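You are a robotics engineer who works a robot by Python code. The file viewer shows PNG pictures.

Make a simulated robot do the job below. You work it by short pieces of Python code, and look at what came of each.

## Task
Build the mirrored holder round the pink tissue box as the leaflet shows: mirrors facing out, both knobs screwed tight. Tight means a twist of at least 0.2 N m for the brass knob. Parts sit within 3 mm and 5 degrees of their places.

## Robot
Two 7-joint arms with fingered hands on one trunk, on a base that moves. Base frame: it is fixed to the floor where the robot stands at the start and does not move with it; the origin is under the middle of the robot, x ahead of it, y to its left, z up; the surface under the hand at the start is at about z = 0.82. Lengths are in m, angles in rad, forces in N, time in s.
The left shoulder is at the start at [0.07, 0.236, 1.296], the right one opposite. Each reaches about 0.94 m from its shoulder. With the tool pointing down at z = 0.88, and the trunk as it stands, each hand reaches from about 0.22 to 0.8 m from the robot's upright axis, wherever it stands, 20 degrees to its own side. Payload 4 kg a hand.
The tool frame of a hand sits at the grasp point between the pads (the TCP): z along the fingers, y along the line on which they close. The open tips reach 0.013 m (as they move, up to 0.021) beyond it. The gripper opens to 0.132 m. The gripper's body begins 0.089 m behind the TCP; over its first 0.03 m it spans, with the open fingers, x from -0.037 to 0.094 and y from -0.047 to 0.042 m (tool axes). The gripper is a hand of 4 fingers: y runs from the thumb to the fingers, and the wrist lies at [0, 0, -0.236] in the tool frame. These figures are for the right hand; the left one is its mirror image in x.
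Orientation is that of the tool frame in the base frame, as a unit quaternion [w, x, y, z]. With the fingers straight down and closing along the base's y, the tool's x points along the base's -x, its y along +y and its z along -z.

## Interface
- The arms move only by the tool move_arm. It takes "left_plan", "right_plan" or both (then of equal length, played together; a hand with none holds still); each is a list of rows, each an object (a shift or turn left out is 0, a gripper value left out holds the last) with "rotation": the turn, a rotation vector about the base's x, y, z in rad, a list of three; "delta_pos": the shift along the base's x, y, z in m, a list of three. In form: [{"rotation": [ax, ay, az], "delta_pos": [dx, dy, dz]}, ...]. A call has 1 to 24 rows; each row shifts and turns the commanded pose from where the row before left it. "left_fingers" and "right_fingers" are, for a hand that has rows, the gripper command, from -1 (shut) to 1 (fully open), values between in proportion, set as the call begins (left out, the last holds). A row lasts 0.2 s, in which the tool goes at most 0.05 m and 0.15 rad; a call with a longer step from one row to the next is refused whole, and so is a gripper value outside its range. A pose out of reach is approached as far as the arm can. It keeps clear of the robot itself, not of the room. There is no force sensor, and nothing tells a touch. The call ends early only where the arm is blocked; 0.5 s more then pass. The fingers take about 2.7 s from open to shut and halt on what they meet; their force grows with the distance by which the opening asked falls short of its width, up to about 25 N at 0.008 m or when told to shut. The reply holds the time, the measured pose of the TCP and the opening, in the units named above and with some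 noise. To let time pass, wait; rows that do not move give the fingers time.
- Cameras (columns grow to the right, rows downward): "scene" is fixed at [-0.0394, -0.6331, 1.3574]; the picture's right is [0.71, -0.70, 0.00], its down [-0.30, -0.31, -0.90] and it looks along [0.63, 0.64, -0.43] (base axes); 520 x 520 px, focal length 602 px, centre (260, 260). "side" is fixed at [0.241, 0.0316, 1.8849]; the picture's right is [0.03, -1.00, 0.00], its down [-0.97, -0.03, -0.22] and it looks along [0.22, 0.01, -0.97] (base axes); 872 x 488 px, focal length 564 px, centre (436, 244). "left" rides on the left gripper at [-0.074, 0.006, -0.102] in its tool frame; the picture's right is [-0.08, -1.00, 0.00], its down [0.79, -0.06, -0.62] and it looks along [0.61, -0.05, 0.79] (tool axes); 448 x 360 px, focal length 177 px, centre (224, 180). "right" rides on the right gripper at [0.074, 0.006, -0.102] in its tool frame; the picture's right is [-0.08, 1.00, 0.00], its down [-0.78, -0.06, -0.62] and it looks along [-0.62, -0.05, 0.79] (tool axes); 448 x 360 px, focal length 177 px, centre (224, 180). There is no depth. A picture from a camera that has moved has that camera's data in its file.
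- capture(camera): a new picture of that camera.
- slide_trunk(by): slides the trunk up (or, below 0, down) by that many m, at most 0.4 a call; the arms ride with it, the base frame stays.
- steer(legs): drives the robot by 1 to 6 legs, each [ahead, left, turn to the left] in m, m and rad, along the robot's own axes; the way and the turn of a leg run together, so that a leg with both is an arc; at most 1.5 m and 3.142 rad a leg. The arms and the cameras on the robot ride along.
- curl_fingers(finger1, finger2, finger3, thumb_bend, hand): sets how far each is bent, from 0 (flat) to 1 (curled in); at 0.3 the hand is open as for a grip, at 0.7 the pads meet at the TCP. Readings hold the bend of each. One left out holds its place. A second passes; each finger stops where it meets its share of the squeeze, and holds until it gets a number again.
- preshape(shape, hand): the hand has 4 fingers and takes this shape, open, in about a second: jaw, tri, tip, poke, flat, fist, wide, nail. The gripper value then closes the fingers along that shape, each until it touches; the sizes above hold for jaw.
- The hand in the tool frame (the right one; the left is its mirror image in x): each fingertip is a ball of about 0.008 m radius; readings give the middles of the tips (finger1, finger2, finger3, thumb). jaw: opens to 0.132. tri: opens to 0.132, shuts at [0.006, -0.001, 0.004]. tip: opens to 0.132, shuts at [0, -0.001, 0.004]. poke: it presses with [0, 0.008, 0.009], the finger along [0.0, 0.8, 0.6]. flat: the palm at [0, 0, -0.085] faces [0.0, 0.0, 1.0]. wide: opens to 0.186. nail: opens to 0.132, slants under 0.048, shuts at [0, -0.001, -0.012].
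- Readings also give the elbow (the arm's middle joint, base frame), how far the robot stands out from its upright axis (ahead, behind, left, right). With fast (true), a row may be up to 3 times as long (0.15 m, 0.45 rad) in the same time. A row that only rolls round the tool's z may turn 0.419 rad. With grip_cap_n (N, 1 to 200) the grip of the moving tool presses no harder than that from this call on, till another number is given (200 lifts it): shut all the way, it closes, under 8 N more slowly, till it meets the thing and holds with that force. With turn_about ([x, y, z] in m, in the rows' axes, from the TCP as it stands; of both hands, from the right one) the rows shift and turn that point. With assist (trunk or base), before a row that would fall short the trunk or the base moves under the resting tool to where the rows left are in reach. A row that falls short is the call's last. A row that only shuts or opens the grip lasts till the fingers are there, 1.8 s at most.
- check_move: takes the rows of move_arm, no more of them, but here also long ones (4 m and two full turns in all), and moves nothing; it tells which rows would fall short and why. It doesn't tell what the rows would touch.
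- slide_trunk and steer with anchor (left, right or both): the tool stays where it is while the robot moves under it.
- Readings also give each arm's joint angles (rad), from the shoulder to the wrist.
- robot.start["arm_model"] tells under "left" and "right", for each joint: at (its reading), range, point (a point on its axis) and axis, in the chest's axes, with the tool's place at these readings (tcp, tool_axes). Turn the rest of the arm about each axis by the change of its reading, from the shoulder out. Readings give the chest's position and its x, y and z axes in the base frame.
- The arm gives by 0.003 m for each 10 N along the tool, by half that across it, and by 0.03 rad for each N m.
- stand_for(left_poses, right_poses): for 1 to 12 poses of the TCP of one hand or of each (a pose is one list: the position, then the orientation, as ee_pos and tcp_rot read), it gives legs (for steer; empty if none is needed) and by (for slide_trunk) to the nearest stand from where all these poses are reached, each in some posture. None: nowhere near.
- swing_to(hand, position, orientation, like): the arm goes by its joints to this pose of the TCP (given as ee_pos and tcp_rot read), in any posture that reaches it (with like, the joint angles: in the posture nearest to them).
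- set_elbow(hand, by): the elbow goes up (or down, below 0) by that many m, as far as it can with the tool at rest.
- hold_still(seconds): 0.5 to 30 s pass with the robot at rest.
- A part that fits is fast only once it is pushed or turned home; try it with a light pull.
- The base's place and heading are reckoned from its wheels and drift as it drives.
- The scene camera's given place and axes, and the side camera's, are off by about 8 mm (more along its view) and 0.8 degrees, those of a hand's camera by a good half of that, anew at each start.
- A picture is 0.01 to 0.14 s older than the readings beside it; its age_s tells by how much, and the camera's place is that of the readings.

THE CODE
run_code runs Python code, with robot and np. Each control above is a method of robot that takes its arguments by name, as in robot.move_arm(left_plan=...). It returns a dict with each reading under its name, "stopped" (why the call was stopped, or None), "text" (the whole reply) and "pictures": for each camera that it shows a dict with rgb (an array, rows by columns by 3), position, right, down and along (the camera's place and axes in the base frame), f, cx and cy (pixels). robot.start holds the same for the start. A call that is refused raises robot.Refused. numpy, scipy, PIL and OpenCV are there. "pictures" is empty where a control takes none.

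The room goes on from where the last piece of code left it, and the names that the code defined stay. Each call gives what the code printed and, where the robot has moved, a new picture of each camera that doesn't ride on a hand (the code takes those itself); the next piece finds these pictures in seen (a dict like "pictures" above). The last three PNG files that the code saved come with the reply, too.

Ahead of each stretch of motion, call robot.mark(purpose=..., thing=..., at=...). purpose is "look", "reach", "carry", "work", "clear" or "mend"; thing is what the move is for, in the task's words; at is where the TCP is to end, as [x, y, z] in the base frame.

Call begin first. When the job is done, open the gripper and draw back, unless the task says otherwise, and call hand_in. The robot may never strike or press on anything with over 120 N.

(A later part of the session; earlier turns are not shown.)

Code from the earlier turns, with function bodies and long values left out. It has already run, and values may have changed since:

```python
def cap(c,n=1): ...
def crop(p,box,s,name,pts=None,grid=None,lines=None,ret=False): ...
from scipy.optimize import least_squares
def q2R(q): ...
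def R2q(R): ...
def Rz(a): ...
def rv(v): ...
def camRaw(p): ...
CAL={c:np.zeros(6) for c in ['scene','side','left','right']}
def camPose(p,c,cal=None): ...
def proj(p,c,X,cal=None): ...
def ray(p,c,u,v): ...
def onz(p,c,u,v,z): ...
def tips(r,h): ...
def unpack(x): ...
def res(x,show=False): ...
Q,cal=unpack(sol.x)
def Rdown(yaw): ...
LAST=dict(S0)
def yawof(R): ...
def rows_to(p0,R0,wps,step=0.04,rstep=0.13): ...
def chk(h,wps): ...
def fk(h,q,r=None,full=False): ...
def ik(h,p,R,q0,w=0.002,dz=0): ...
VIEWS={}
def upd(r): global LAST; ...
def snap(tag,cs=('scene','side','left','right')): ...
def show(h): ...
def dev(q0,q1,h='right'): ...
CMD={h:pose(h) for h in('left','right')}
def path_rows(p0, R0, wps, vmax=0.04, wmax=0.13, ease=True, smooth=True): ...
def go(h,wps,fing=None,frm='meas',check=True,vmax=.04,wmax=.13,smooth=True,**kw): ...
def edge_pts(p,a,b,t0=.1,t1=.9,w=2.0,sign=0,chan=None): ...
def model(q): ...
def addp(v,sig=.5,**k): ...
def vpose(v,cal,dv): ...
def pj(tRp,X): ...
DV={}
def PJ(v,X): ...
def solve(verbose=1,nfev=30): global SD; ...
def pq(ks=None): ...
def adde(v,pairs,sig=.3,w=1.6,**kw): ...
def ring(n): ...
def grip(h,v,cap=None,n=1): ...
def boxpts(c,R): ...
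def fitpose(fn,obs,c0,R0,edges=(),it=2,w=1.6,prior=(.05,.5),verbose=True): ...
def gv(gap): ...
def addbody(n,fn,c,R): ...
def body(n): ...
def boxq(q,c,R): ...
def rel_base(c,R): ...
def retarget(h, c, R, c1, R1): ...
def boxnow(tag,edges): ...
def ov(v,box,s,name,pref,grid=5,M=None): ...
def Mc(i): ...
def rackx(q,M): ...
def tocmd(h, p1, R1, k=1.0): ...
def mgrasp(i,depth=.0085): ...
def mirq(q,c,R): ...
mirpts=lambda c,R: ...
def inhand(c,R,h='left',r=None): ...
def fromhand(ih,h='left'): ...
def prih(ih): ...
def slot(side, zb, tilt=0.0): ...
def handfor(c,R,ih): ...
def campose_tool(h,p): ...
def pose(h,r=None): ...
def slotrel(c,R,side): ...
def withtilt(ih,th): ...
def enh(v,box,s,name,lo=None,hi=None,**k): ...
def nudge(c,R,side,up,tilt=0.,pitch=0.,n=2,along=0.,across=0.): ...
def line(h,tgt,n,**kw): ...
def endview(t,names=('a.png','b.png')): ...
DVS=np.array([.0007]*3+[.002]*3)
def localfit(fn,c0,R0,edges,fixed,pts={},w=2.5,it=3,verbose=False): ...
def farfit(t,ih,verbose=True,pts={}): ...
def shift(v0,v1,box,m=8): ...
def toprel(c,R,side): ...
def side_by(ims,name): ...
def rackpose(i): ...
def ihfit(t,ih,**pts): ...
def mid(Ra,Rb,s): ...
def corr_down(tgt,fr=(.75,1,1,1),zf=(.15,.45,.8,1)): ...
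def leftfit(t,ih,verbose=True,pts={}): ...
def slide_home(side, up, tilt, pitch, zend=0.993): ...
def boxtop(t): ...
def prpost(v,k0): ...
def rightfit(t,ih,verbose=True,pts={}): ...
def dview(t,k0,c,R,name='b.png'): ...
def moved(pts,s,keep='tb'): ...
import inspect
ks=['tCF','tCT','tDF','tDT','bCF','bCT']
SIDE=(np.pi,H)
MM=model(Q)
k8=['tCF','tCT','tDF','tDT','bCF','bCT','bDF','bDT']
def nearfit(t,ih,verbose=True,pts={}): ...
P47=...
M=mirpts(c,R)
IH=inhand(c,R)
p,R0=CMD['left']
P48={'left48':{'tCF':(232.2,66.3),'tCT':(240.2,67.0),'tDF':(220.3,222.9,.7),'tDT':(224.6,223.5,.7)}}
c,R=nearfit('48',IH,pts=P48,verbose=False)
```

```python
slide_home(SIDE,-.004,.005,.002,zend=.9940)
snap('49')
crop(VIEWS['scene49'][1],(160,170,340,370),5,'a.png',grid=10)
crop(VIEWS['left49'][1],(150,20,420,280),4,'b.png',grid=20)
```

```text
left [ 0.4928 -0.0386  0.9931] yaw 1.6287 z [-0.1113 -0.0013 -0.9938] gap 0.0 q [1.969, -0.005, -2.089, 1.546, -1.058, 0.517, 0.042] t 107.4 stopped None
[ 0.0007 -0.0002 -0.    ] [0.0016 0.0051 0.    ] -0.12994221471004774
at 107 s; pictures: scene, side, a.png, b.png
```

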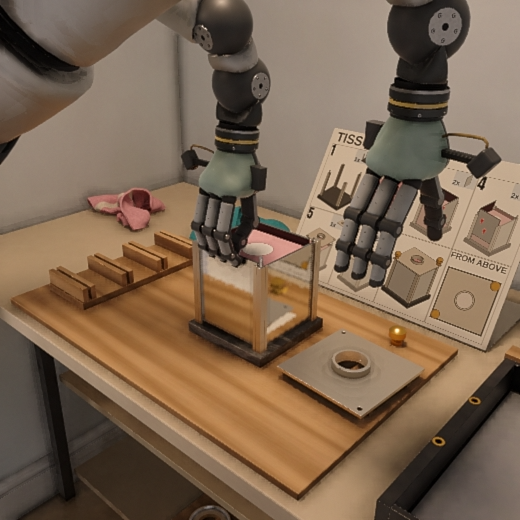

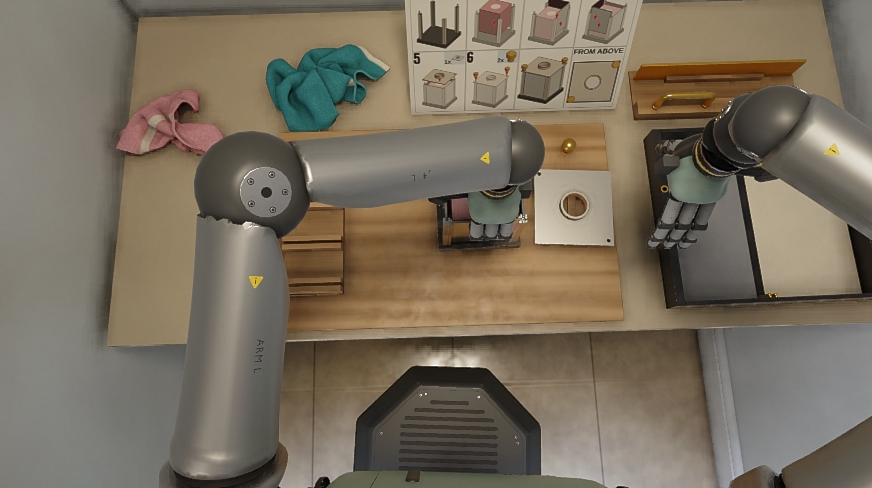

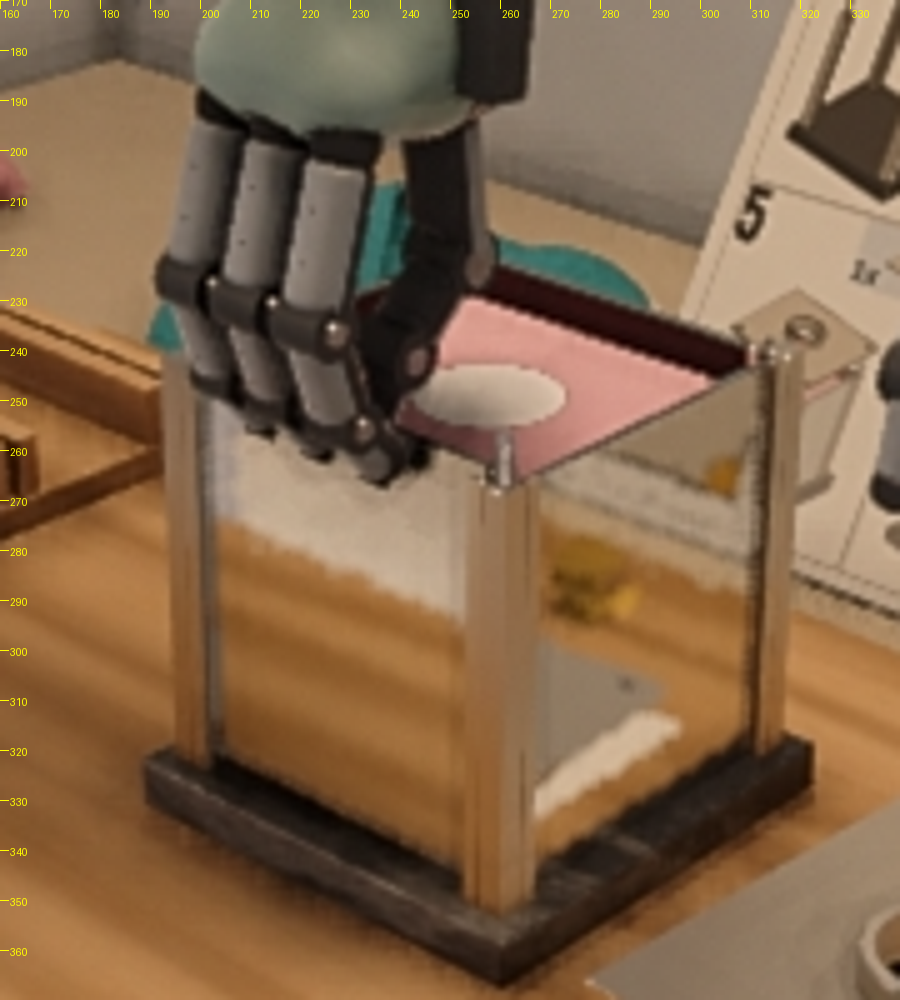

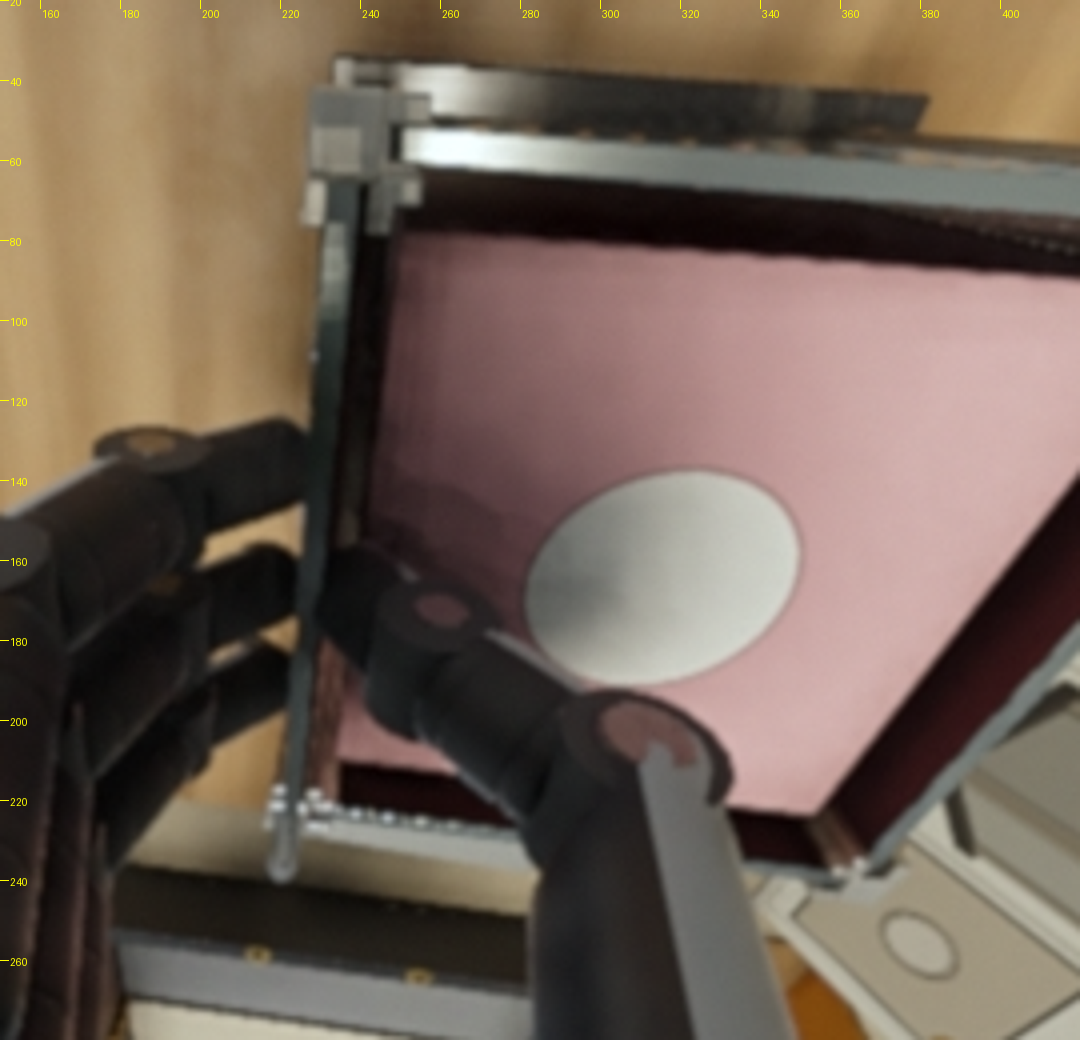

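```python
robot.mark(purpose='clear',thing='last mirror',at=[.493,-.039,1.04])
grip('left',gv(.014),15)
snap('50')
crop(VIEWS['scene50'][1],(160,170,340,370),5,'a.png',grid=10)
crop(VIEWS['left50'][1],(150,20,448,280),4,'b.png',grid=20)
print(LAST.keys())
```

```text
left [ 0.4923 -0.0389  0.9947] yaw 1.6302 z [-0.1098 -0.0021 -0.9939] gap 0.0145 q [1.97, -0.003, -2.089, 1.546, -1.059, 0.517, 0.042] t 108.8 stopped None
[0.66, 0.66, 0.66, 0.66] [[-0.023, 0.0147, 0.0052], [-0.0008, 0.015, 0.0054], [0.0229, 0.0157, 0.0055], [-0.0001, -0.0165, 0.0027]]
dict_keys(['stopped', 'text', 'clock', 'left_ee_pos', 'left_tcp_rot', 'left_finger_gap', 'left_shape', 'left_bend', 'left_fingertips', 'left_joint angles', 'left_elbow', 'right_ee_pos', 'right_tcp_rot', 'right_finger_gap', 'right_shape', 'right_bend', 'right_fingertips', 'right_joint angles', 'right_elbow', "left joints allow a turn about the tool's z of", 'trunk travel left (down, up)', 'robot x, y, heading', 'stands out', 'chest position', 'chest axes'])
at 109 s; pictures: scene, side, a.png, b.png
```

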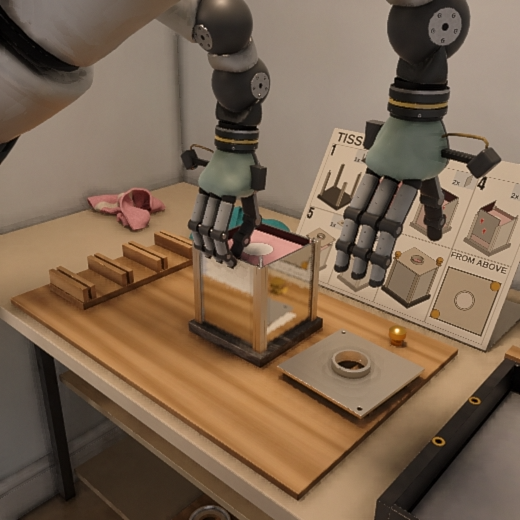

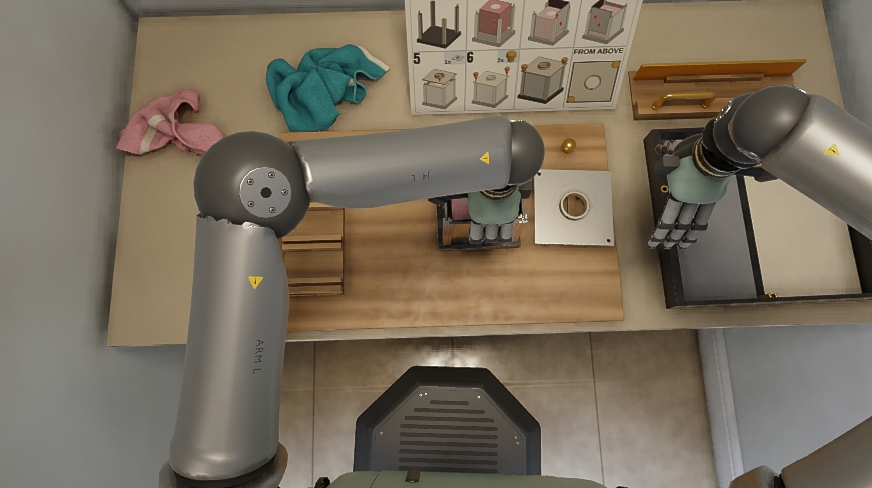

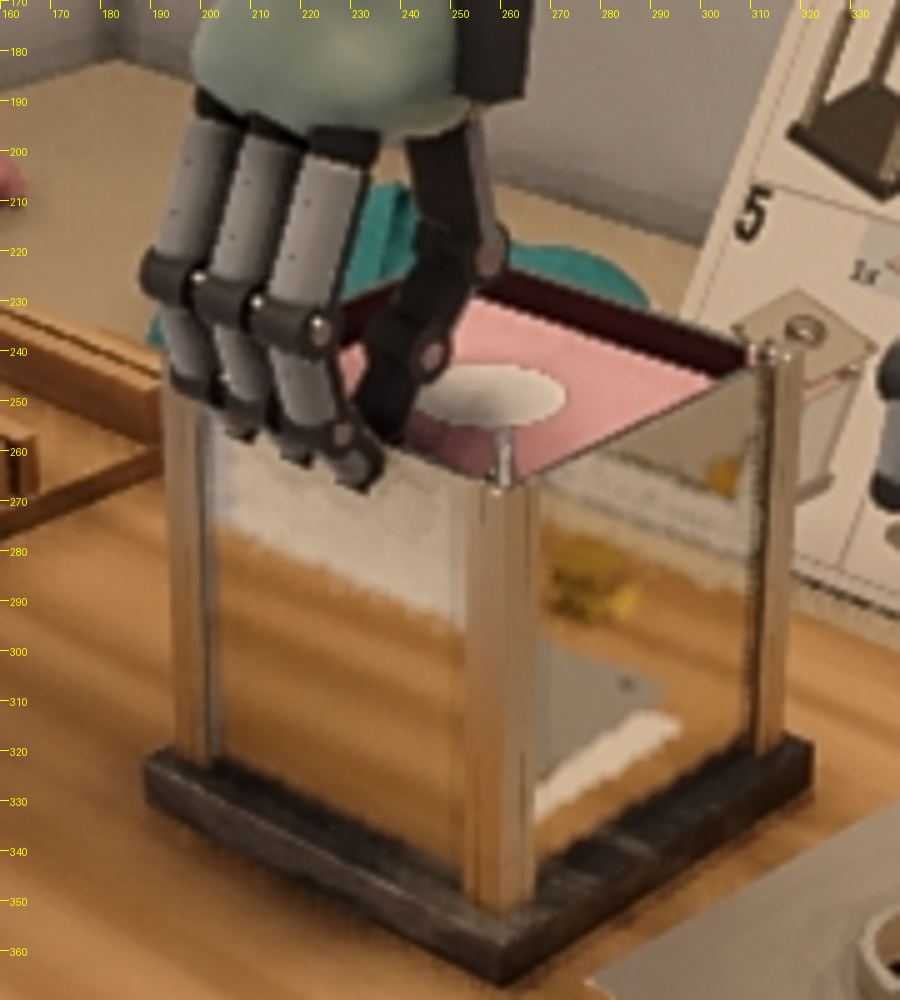

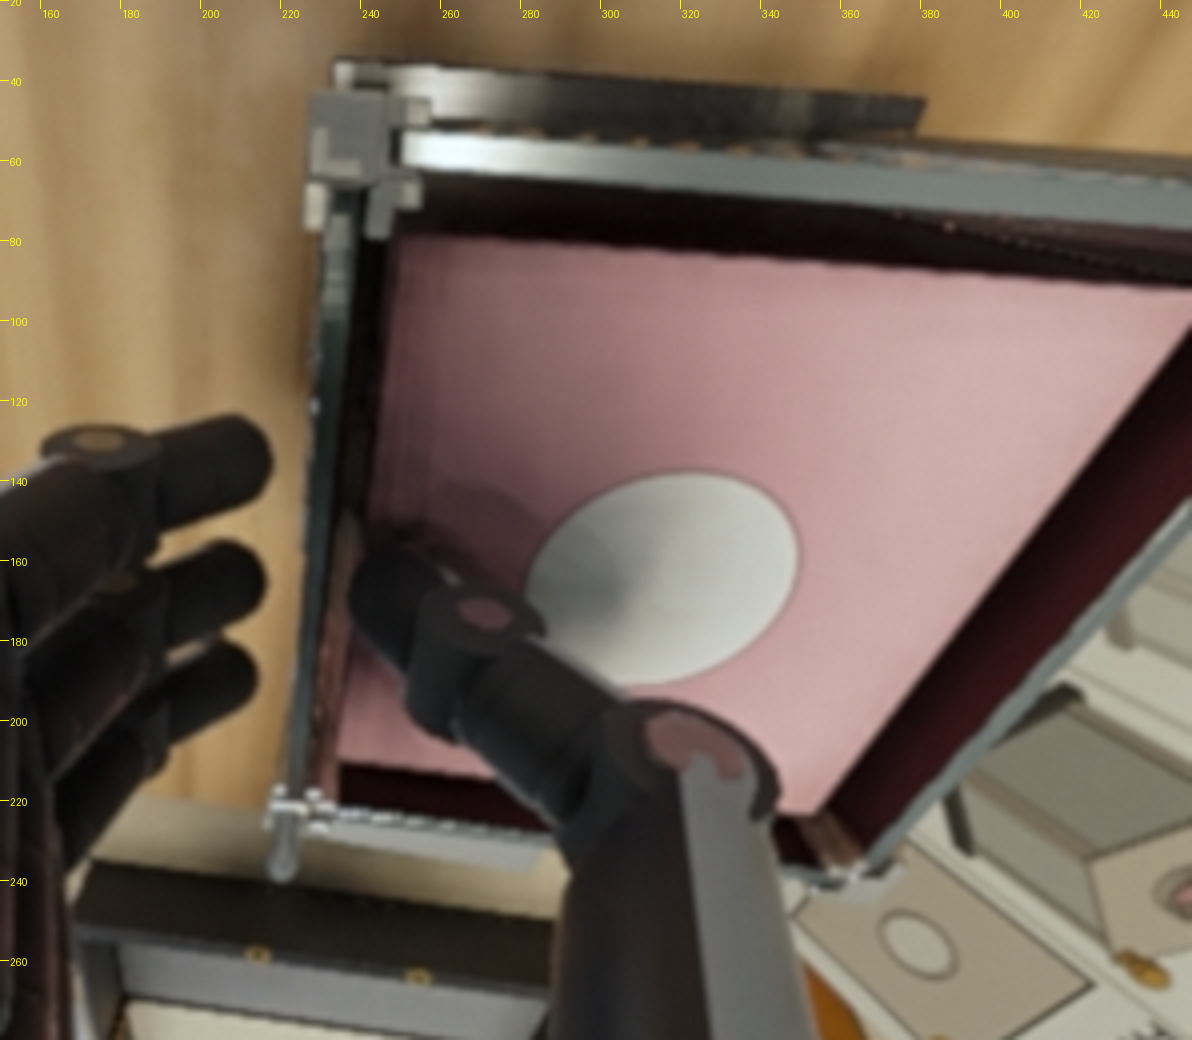

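```python
prpost('left50','NL'); prpost('left50','NR'); prpost('left50','FR')
print({k:round(v,4) for k,v in Q.items() if k[0] in 'CBcsilk'})
side_by([crop(VIEWS['left50'][1],(222,30,266,86),14,None,grid=4,ret=True),crop(VIEWS['left50'][1],(208,200,248,248),16,None,grid=4,ret=True)],'a.png')
crop(VIEWS['left50'][1],(336,208,384,252),18,'b.png',grid=4)
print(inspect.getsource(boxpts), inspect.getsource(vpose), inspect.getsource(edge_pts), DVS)
```

```text
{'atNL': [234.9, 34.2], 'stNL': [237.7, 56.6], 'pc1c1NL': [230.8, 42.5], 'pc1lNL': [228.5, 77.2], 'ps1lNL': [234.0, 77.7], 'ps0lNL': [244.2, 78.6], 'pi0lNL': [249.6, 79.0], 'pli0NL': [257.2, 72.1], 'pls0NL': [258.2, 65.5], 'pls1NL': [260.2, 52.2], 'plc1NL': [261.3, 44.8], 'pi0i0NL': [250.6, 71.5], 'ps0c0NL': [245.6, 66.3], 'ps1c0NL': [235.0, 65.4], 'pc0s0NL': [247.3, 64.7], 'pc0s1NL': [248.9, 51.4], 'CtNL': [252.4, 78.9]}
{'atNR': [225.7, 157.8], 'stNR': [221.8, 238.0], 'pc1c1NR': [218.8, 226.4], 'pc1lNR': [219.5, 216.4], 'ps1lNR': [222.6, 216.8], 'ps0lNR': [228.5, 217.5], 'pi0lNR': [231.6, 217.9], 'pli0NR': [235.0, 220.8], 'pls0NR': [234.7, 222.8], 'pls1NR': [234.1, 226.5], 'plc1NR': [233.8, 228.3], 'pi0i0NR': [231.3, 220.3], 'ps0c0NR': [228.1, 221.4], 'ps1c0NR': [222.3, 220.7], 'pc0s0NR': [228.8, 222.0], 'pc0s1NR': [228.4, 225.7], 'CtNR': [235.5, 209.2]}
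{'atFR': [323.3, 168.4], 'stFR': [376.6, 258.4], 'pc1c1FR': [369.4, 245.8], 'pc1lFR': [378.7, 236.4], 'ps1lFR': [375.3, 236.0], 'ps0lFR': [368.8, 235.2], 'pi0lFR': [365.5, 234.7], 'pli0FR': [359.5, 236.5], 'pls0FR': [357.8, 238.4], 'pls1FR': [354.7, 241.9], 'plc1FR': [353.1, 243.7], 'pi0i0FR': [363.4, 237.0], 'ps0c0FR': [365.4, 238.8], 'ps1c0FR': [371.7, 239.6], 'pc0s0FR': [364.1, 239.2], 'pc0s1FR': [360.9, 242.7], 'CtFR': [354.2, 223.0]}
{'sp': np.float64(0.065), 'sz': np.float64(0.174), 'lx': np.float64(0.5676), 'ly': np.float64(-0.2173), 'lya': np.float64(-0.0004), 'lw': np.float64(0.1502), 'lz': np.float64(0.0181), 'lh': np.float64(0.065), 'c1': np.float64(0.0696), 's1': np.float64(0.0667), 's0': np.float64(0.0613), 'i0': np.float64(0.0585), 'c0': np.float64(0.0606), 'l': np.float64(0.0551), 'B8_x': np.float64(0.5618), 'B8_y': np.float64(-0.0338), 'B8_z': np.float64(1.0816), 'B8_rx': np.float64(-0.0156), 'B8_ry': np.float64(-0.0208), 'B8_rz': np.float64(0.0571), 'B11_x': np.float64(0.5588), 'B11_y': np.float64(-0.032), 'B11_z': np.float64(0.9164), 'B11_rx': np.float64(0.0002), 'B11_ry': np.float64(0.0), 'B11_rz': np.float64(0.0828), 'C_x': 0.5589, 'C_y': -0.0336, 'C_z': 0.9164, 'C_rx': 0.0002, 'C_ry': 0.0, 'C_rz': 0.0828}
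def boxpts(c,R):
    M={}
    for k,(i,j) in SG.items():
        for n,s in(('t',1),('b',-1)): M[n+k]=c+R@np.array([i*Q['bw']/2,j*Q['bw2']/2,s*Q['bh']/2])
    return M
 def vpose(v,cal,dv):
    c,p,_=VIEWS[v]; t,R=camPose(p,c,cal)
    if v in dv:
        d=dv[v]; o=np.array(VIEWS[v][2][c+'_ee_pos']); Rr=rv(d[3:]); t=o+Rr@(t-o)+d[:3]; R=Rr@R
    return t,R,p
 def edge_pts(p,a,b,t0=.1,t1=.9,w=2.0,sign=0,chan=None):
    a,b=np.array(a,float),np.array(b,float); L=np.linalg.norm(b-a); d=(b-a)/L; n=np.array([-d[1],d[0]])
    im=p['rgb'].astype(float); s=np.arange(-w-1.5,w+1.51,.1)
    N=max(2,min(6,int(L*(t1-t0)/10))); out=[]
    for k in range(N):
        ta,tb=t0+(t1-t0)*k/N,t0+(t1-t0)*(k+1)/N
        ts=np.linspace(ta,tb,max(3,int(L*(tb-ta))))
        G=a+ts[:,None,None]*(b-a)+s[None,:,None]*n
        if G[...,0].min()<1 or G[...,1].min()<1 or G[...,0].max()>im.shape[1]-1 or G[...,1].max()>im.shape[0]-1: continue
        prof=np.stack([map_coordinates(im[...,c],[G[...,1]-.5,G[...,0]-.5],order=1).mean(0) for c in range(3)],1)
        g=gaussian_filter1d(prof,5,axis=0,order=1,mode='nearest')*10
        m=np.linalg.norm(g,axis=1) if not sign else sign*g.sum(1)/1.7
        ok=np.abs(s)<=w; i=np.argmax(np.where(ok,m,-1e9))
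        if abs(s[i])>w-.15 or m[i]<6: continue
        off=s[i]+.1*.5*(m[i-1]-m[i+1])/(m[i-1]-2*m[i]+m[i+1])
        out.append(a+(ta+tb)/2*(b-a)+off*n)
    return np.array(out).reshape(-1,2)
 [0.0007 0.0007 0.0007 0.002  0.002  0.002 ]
at 109 s; pictures: a.png, b.png
```

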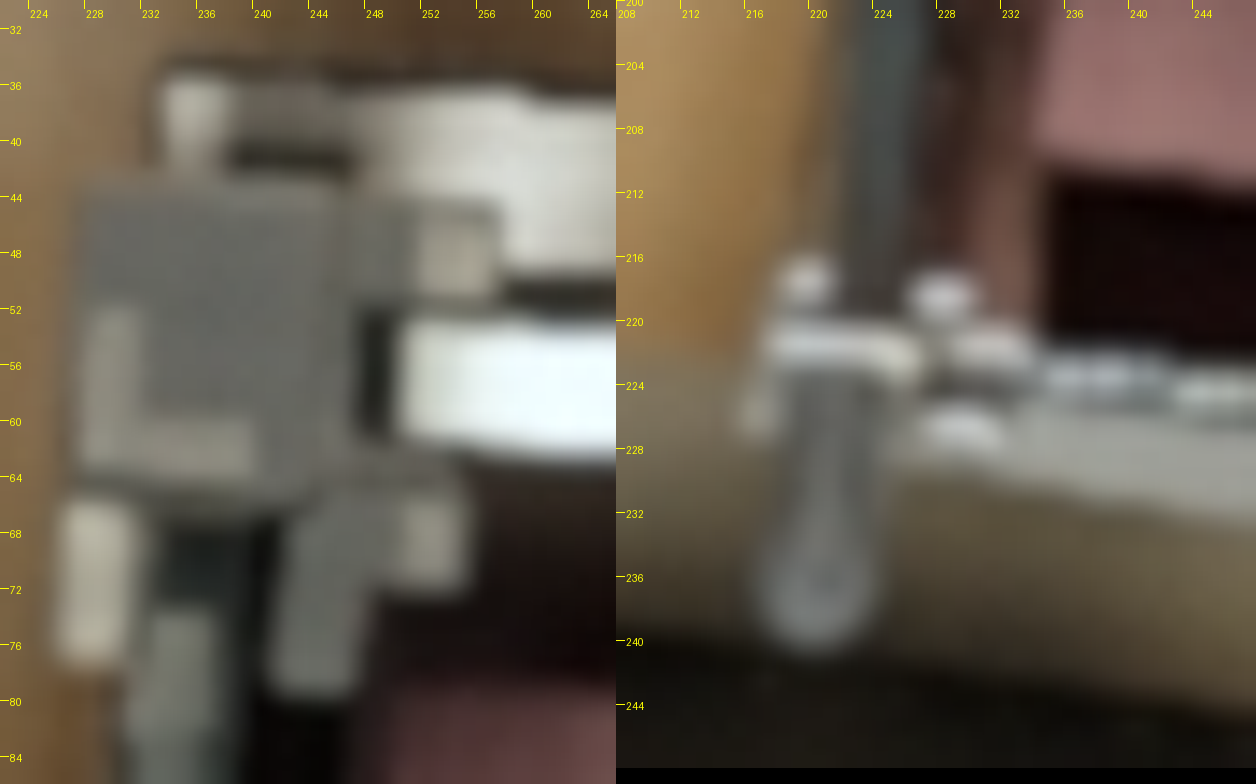

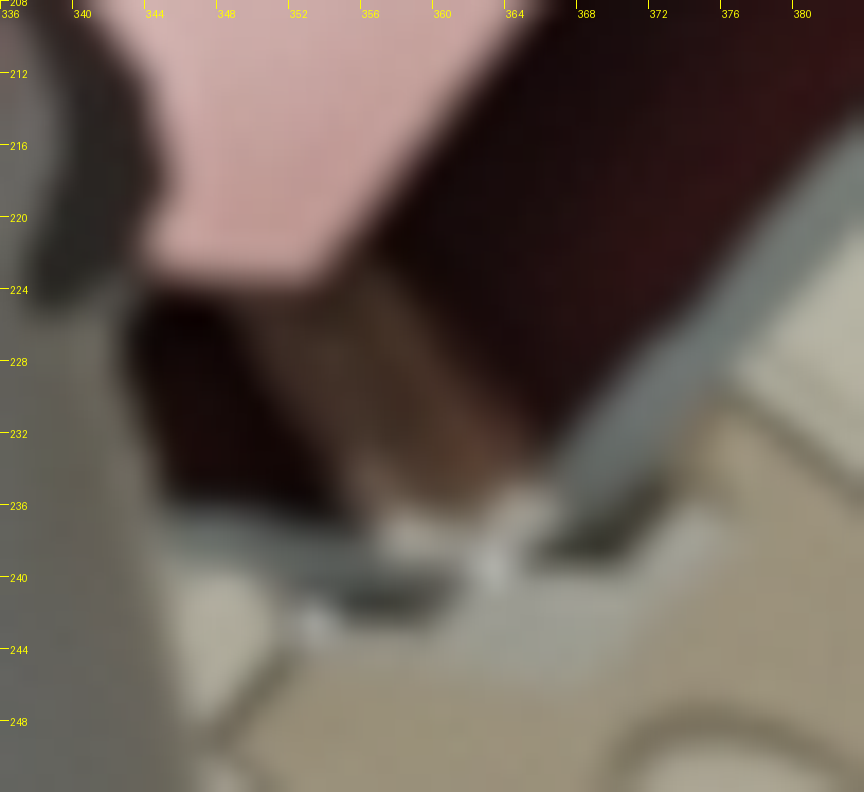

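```python
PP={'pc1c1NL':(228.0,43.0),'pc1lNL':(226,77.3),'ps1lNL':(231,77.8),'ps0lNL':(241.3,79.7),'pi0lNL':(247.2,80.1),'pli0NL':(254.8,72.7),'pi0i0NL':(248.4,72),'plc1NL':(258,44.6),'ps0c0NL':(242.6,67),'pc0s1NL':(247.2,52),
'pc1c1NR':(216.3,227.2),'pc1lNR':(218.2,216.2),'ps0lNR':(226.6,217.3),'stNR':(220.4,237),'pc1c1FR':(368.3,246.3),'pc1lFR':(377,236.5),'plc1FR':(351.8,244),'ps1c0FR':(370.6,239.6),'atNL':(233.2,34.3),'atFL':(381.3,44.5)}
def camfit(v,PP,sig=.5,verbose=True):
    MM=model(Q)
    def res(x):
        C=vpose(v,CAL,{v:x}); return np.r_[((pj(C,[MM[k] for k in PP])-np.array(list(PP.values())))/sig).ravel(),x/DVS/1.5]
    s=least_squares(res,np.zeros(6),x_scale=.01,loss='soft_l1'); DV[v]=s.x
    if verbose: print(s.x,dict(zip(PP,(res(s.x)[:-6].reshape(-1,2)*sig).round(1).tolist())))
camfit('left50',PP)
MM=model(Q); A=Rz(Q['aya']); o=np.array([Q['ax'],Q['ay'],0]); zt=MM['CtNL'][2]; print(zt,Q['bw'],Q['bw2'],Q['bh'])
C=vpose('left50',CAL,DV)
def backz(v,P,z):
    t,R,p=vpose(v,CAL,DV); out=[]
    for u,w in np.atleast_2d(P):
        d=R@np.array([(u-p['cx'])/p['f'],(w-p['cy'])/p['f'],1]); out.append(t+d*(z-t[2])/d[2])
    return np.array(out)
print(backz('left50',PJ('left50',MM['CtNL']),zt),MM['CtNL'])
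for a,b,t0,t1 in(('CtNL','CtFL',.05,.9),('CtFL','CtFR',.1,.95),('CtNR','CtFR',.02,.3),('CtNL','CtNR',.05,.4)):
    P=edge_pts(VIEWS['left50'][1],*PJ('left50',[MM[a],MM[b]]),t0,t1,w=3)
    for z in (zt,zt-.001):
        print(a,b,round(z,4),(1e3*(backz('left50',P,z)-o)@A)[:,:2].round(1).tolist())
```

```text
[ 0.0013  0.0004 -0.0003 -0.0004 -0.0009 -0.0007] {'pc1c1NL': [-0.1, -0.0], 'pc1lNL': [-0.1, 0.4], 'ps1lNL': [0.3, 0.3], 'ps0lNL': [0.3, -0.7], 'pi0lNL': [-0.2, -0.6], 'pli0NL': [-0.3, -0.2], 'pi0i0NL': [-0.5, -0.0], 'plc1NL': [0.4, 0.6], 'ps0c0NL': [0.3, -0.2], 'pc0s1NL': [-1.2, -0.2], 'pc1c1NR': [1.2, -0.6], 'pc1lNR': [-0.2, 0.4], 'ps0lNR': [0.5, 0.5], 'stNR': [-0.0, 1.3], 'pc1c1FR': [-0.4, -0.5], 'pc1lFR': [0.2, -0.0], 'plc1FR': [-0.1, -0.2], 'ps1c0FR': [-0.3, 0.1], 'atNL': [0.3, 0.1], 'atFL': [0.5, 0.5]}
0.979001177129109 0.11181901651006754 0.1114657295032561 0.12522571083093426
[[0.4986 0.0173 0.979 ]] [0.4986 0.0173 0.979 ]
CtNL CtFL 0.979 [[-42.4, 54.2], [-26.0, 54.4], [-9.9, 54.5], [5.9, 54.7], [21.5, 54.8], [36.8, 54.8]]
CtNL CtFL 0.978 [[-42.2, 54.0], [-25.7, 54.2], [-9.5, 54.4], [6.5, 54.5], [22.2, 54.6], [37.6, 54.7]]
CtFL CtFR 0.979 [[56.0, 42.0], [56.2, 30.5], [56.4, 17.3], [56.5, 2.2], [56.7, -15.6], [57.0, -36.5]]
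CtFL CtFR 0.978 [[57.0, 41.8], [57.2, 30.2], [57.3, 16.9], [57.5, 1.6], [57.7, -16.3], [58.0, -37.4]]
CtNR CtFR 0.979 [[-47.8, -58.8], [-37.0, -58.8], [-26.3, -58.7]]
CtNR CtFR 0.978 [[-47.7, -59.9], [-36.8, -59.9], [-26.0, -59.8]]
CtNL CtNR 0.979 [[-56.1, 46.9], [-56.2, 40.3], [-56.2, 33.1], [-56.1, 25.5]]
CtNL CtNR 0.978 [[-56.1, 46.7], [-56.2, 40.0], [-56.1, 32.8], [-56.0, 25.1]]
at 109 s; pictures: none, as the robot has not moved
```

```python
def avg(cam,n=6):
    ps=[cap(cam) for _ in range(n)]; p=dict(ps[-1]); p['rgb']=np.mean([q['rgb'].astype(float) for q in ps],0).round().astype(np.uint8)
    for k in('position','right','down','along'): p[k]=np.mean([np.array(q[k],float) for q in ps],0)
    return p
def snapa(tag,cs=('scene','side','left','right'),n=6):
    for c in cs: VIEWS[c+tag]=(c,avg(c,n),dict(LAST))
snapa('51')
crop(VIEWS['scene51'][1],(270,315,440,425),8,'a.png',grid=10)
side_by([crop(VIEWS['scene51'][1],(382,318,414,352),20,None,grid=2,ret=True),crop(VIEWS['right51'][1],(130,130,160,162),20,None,grid=2,ret=True)],'b.png')
crop(VIEWS['side51'][1],(525,130,625,255),9,'c.png',grid=10)
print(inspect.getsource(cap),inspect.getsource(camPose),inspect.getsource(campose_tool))
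```

```text
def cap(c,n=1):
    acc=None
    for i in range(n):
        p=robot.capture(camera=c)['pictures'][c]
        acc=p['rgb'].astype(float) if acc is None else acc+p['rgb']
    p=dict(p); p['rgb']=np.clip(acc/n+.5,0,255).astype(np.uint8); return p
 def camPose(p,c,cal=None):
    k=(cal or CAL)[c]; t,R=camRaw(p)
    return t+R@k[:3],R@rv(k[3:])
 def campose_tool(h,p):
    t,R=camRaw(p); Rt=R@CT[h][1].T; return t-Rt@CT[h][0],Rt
at 109 s; pictures: a.png, b.png, c.png
```

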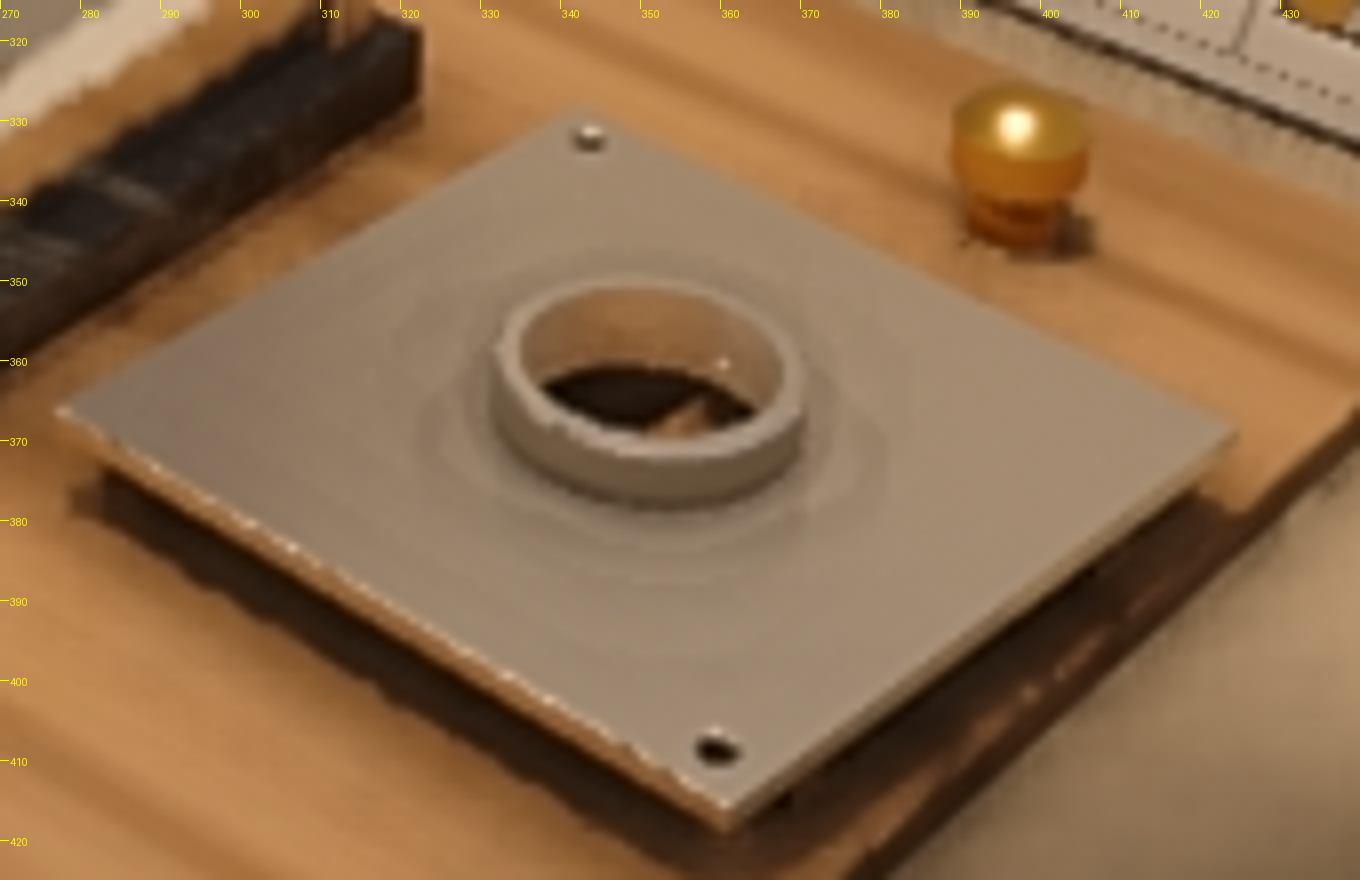

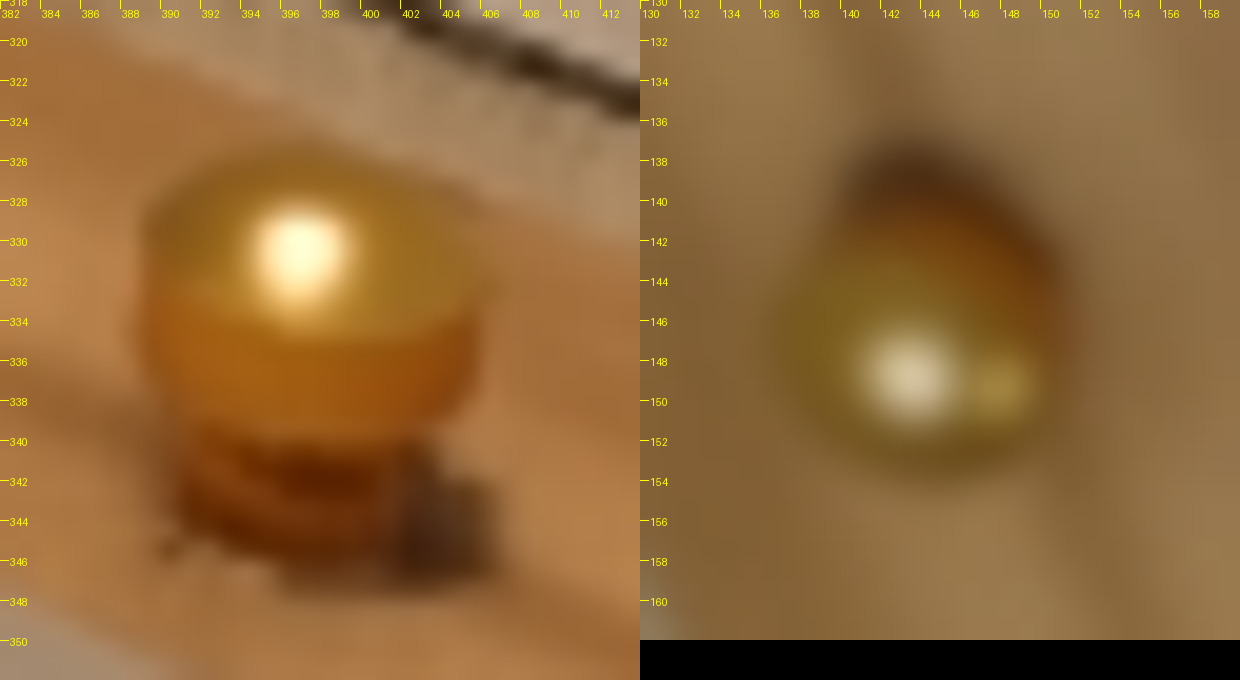

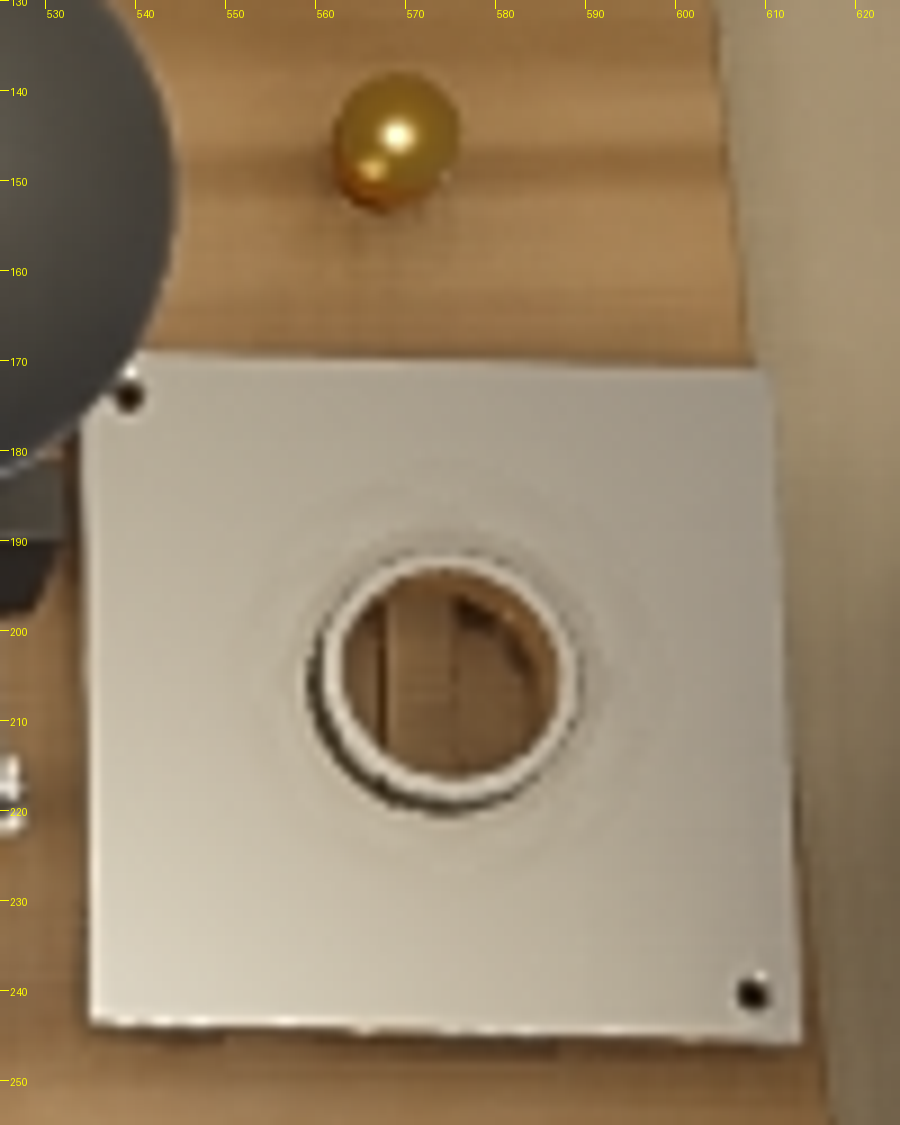

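```python
def tri(obs,x0=(.6,-.1,.86)):
    f=lambda x:np.concatenate([PJ(v,x)[0]-np.array(u) for v,u in obs.items()])
    s=least_squares(f,np.array(x0),x_scale=.01); print(s.x,f(s.x).round(2)); return s.x
def circ(c,r,n=48,R=np.eye(3)): a=np.linspace(0,2*np.pi,n,endpoint=False); return np.array(c)+(R@np.array([r*np.cos(a),r*np.sin(a),0*a])).T
def overlay(v,box,s,polys,name=None,lo=None,hi=None,pts=None,grid=None):
    ls=[]
    for P in polys:
        U=PJ(v,P); ls+=[(U[i],U[(i+1)%len(U)]) for i in range(len(U))]
    if lo is not None: return enh(v,box,s,name,lo=lo,hi=hi,lines=ls,ret=True,pts=pts,grid=grid)
    return crop(VIEWS[v][1],box,s,name,lines=ls,ret=True,pts=pts,grid=grid)
ct=tri({'scene51':(351.0,360.6),'side51':(575.0,205.0)})
MM=model(Q); zl=MM['ltNL'][2]; print(zl,ct[2]-zl)
lc=np.array([Q['lx'],Q['ly'],zl])
polys=[circ(lc+[0,0,.010],.027),circ(lc+[0,0,.010],.0225),circ(lc,.027),[MM['lt'+k] for k in('NL','FL','FR','NR')],[MM['lt'+k]-[0,0,.004] for k in('NL','NR','FR','NR')],circ(MM['lhNR'],.0035),circ(MM['lhFL'],.0035)]
overlay('scene51',(270,315,440,425),8,polys,'a.png')
overlay('side51',(525,160,625,255),9,polys,'b.png')
overlay('right51',(150,85,250,180),9,polys,'c.png')
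```

```text
[ 0.5673 -0.2172  0.864 ] [ 0.11 -0.04 -0.1   0.12]
0.852323979723025 0.011697316819363812
at 109 s; pictures: a.png, b.png, c.png
```

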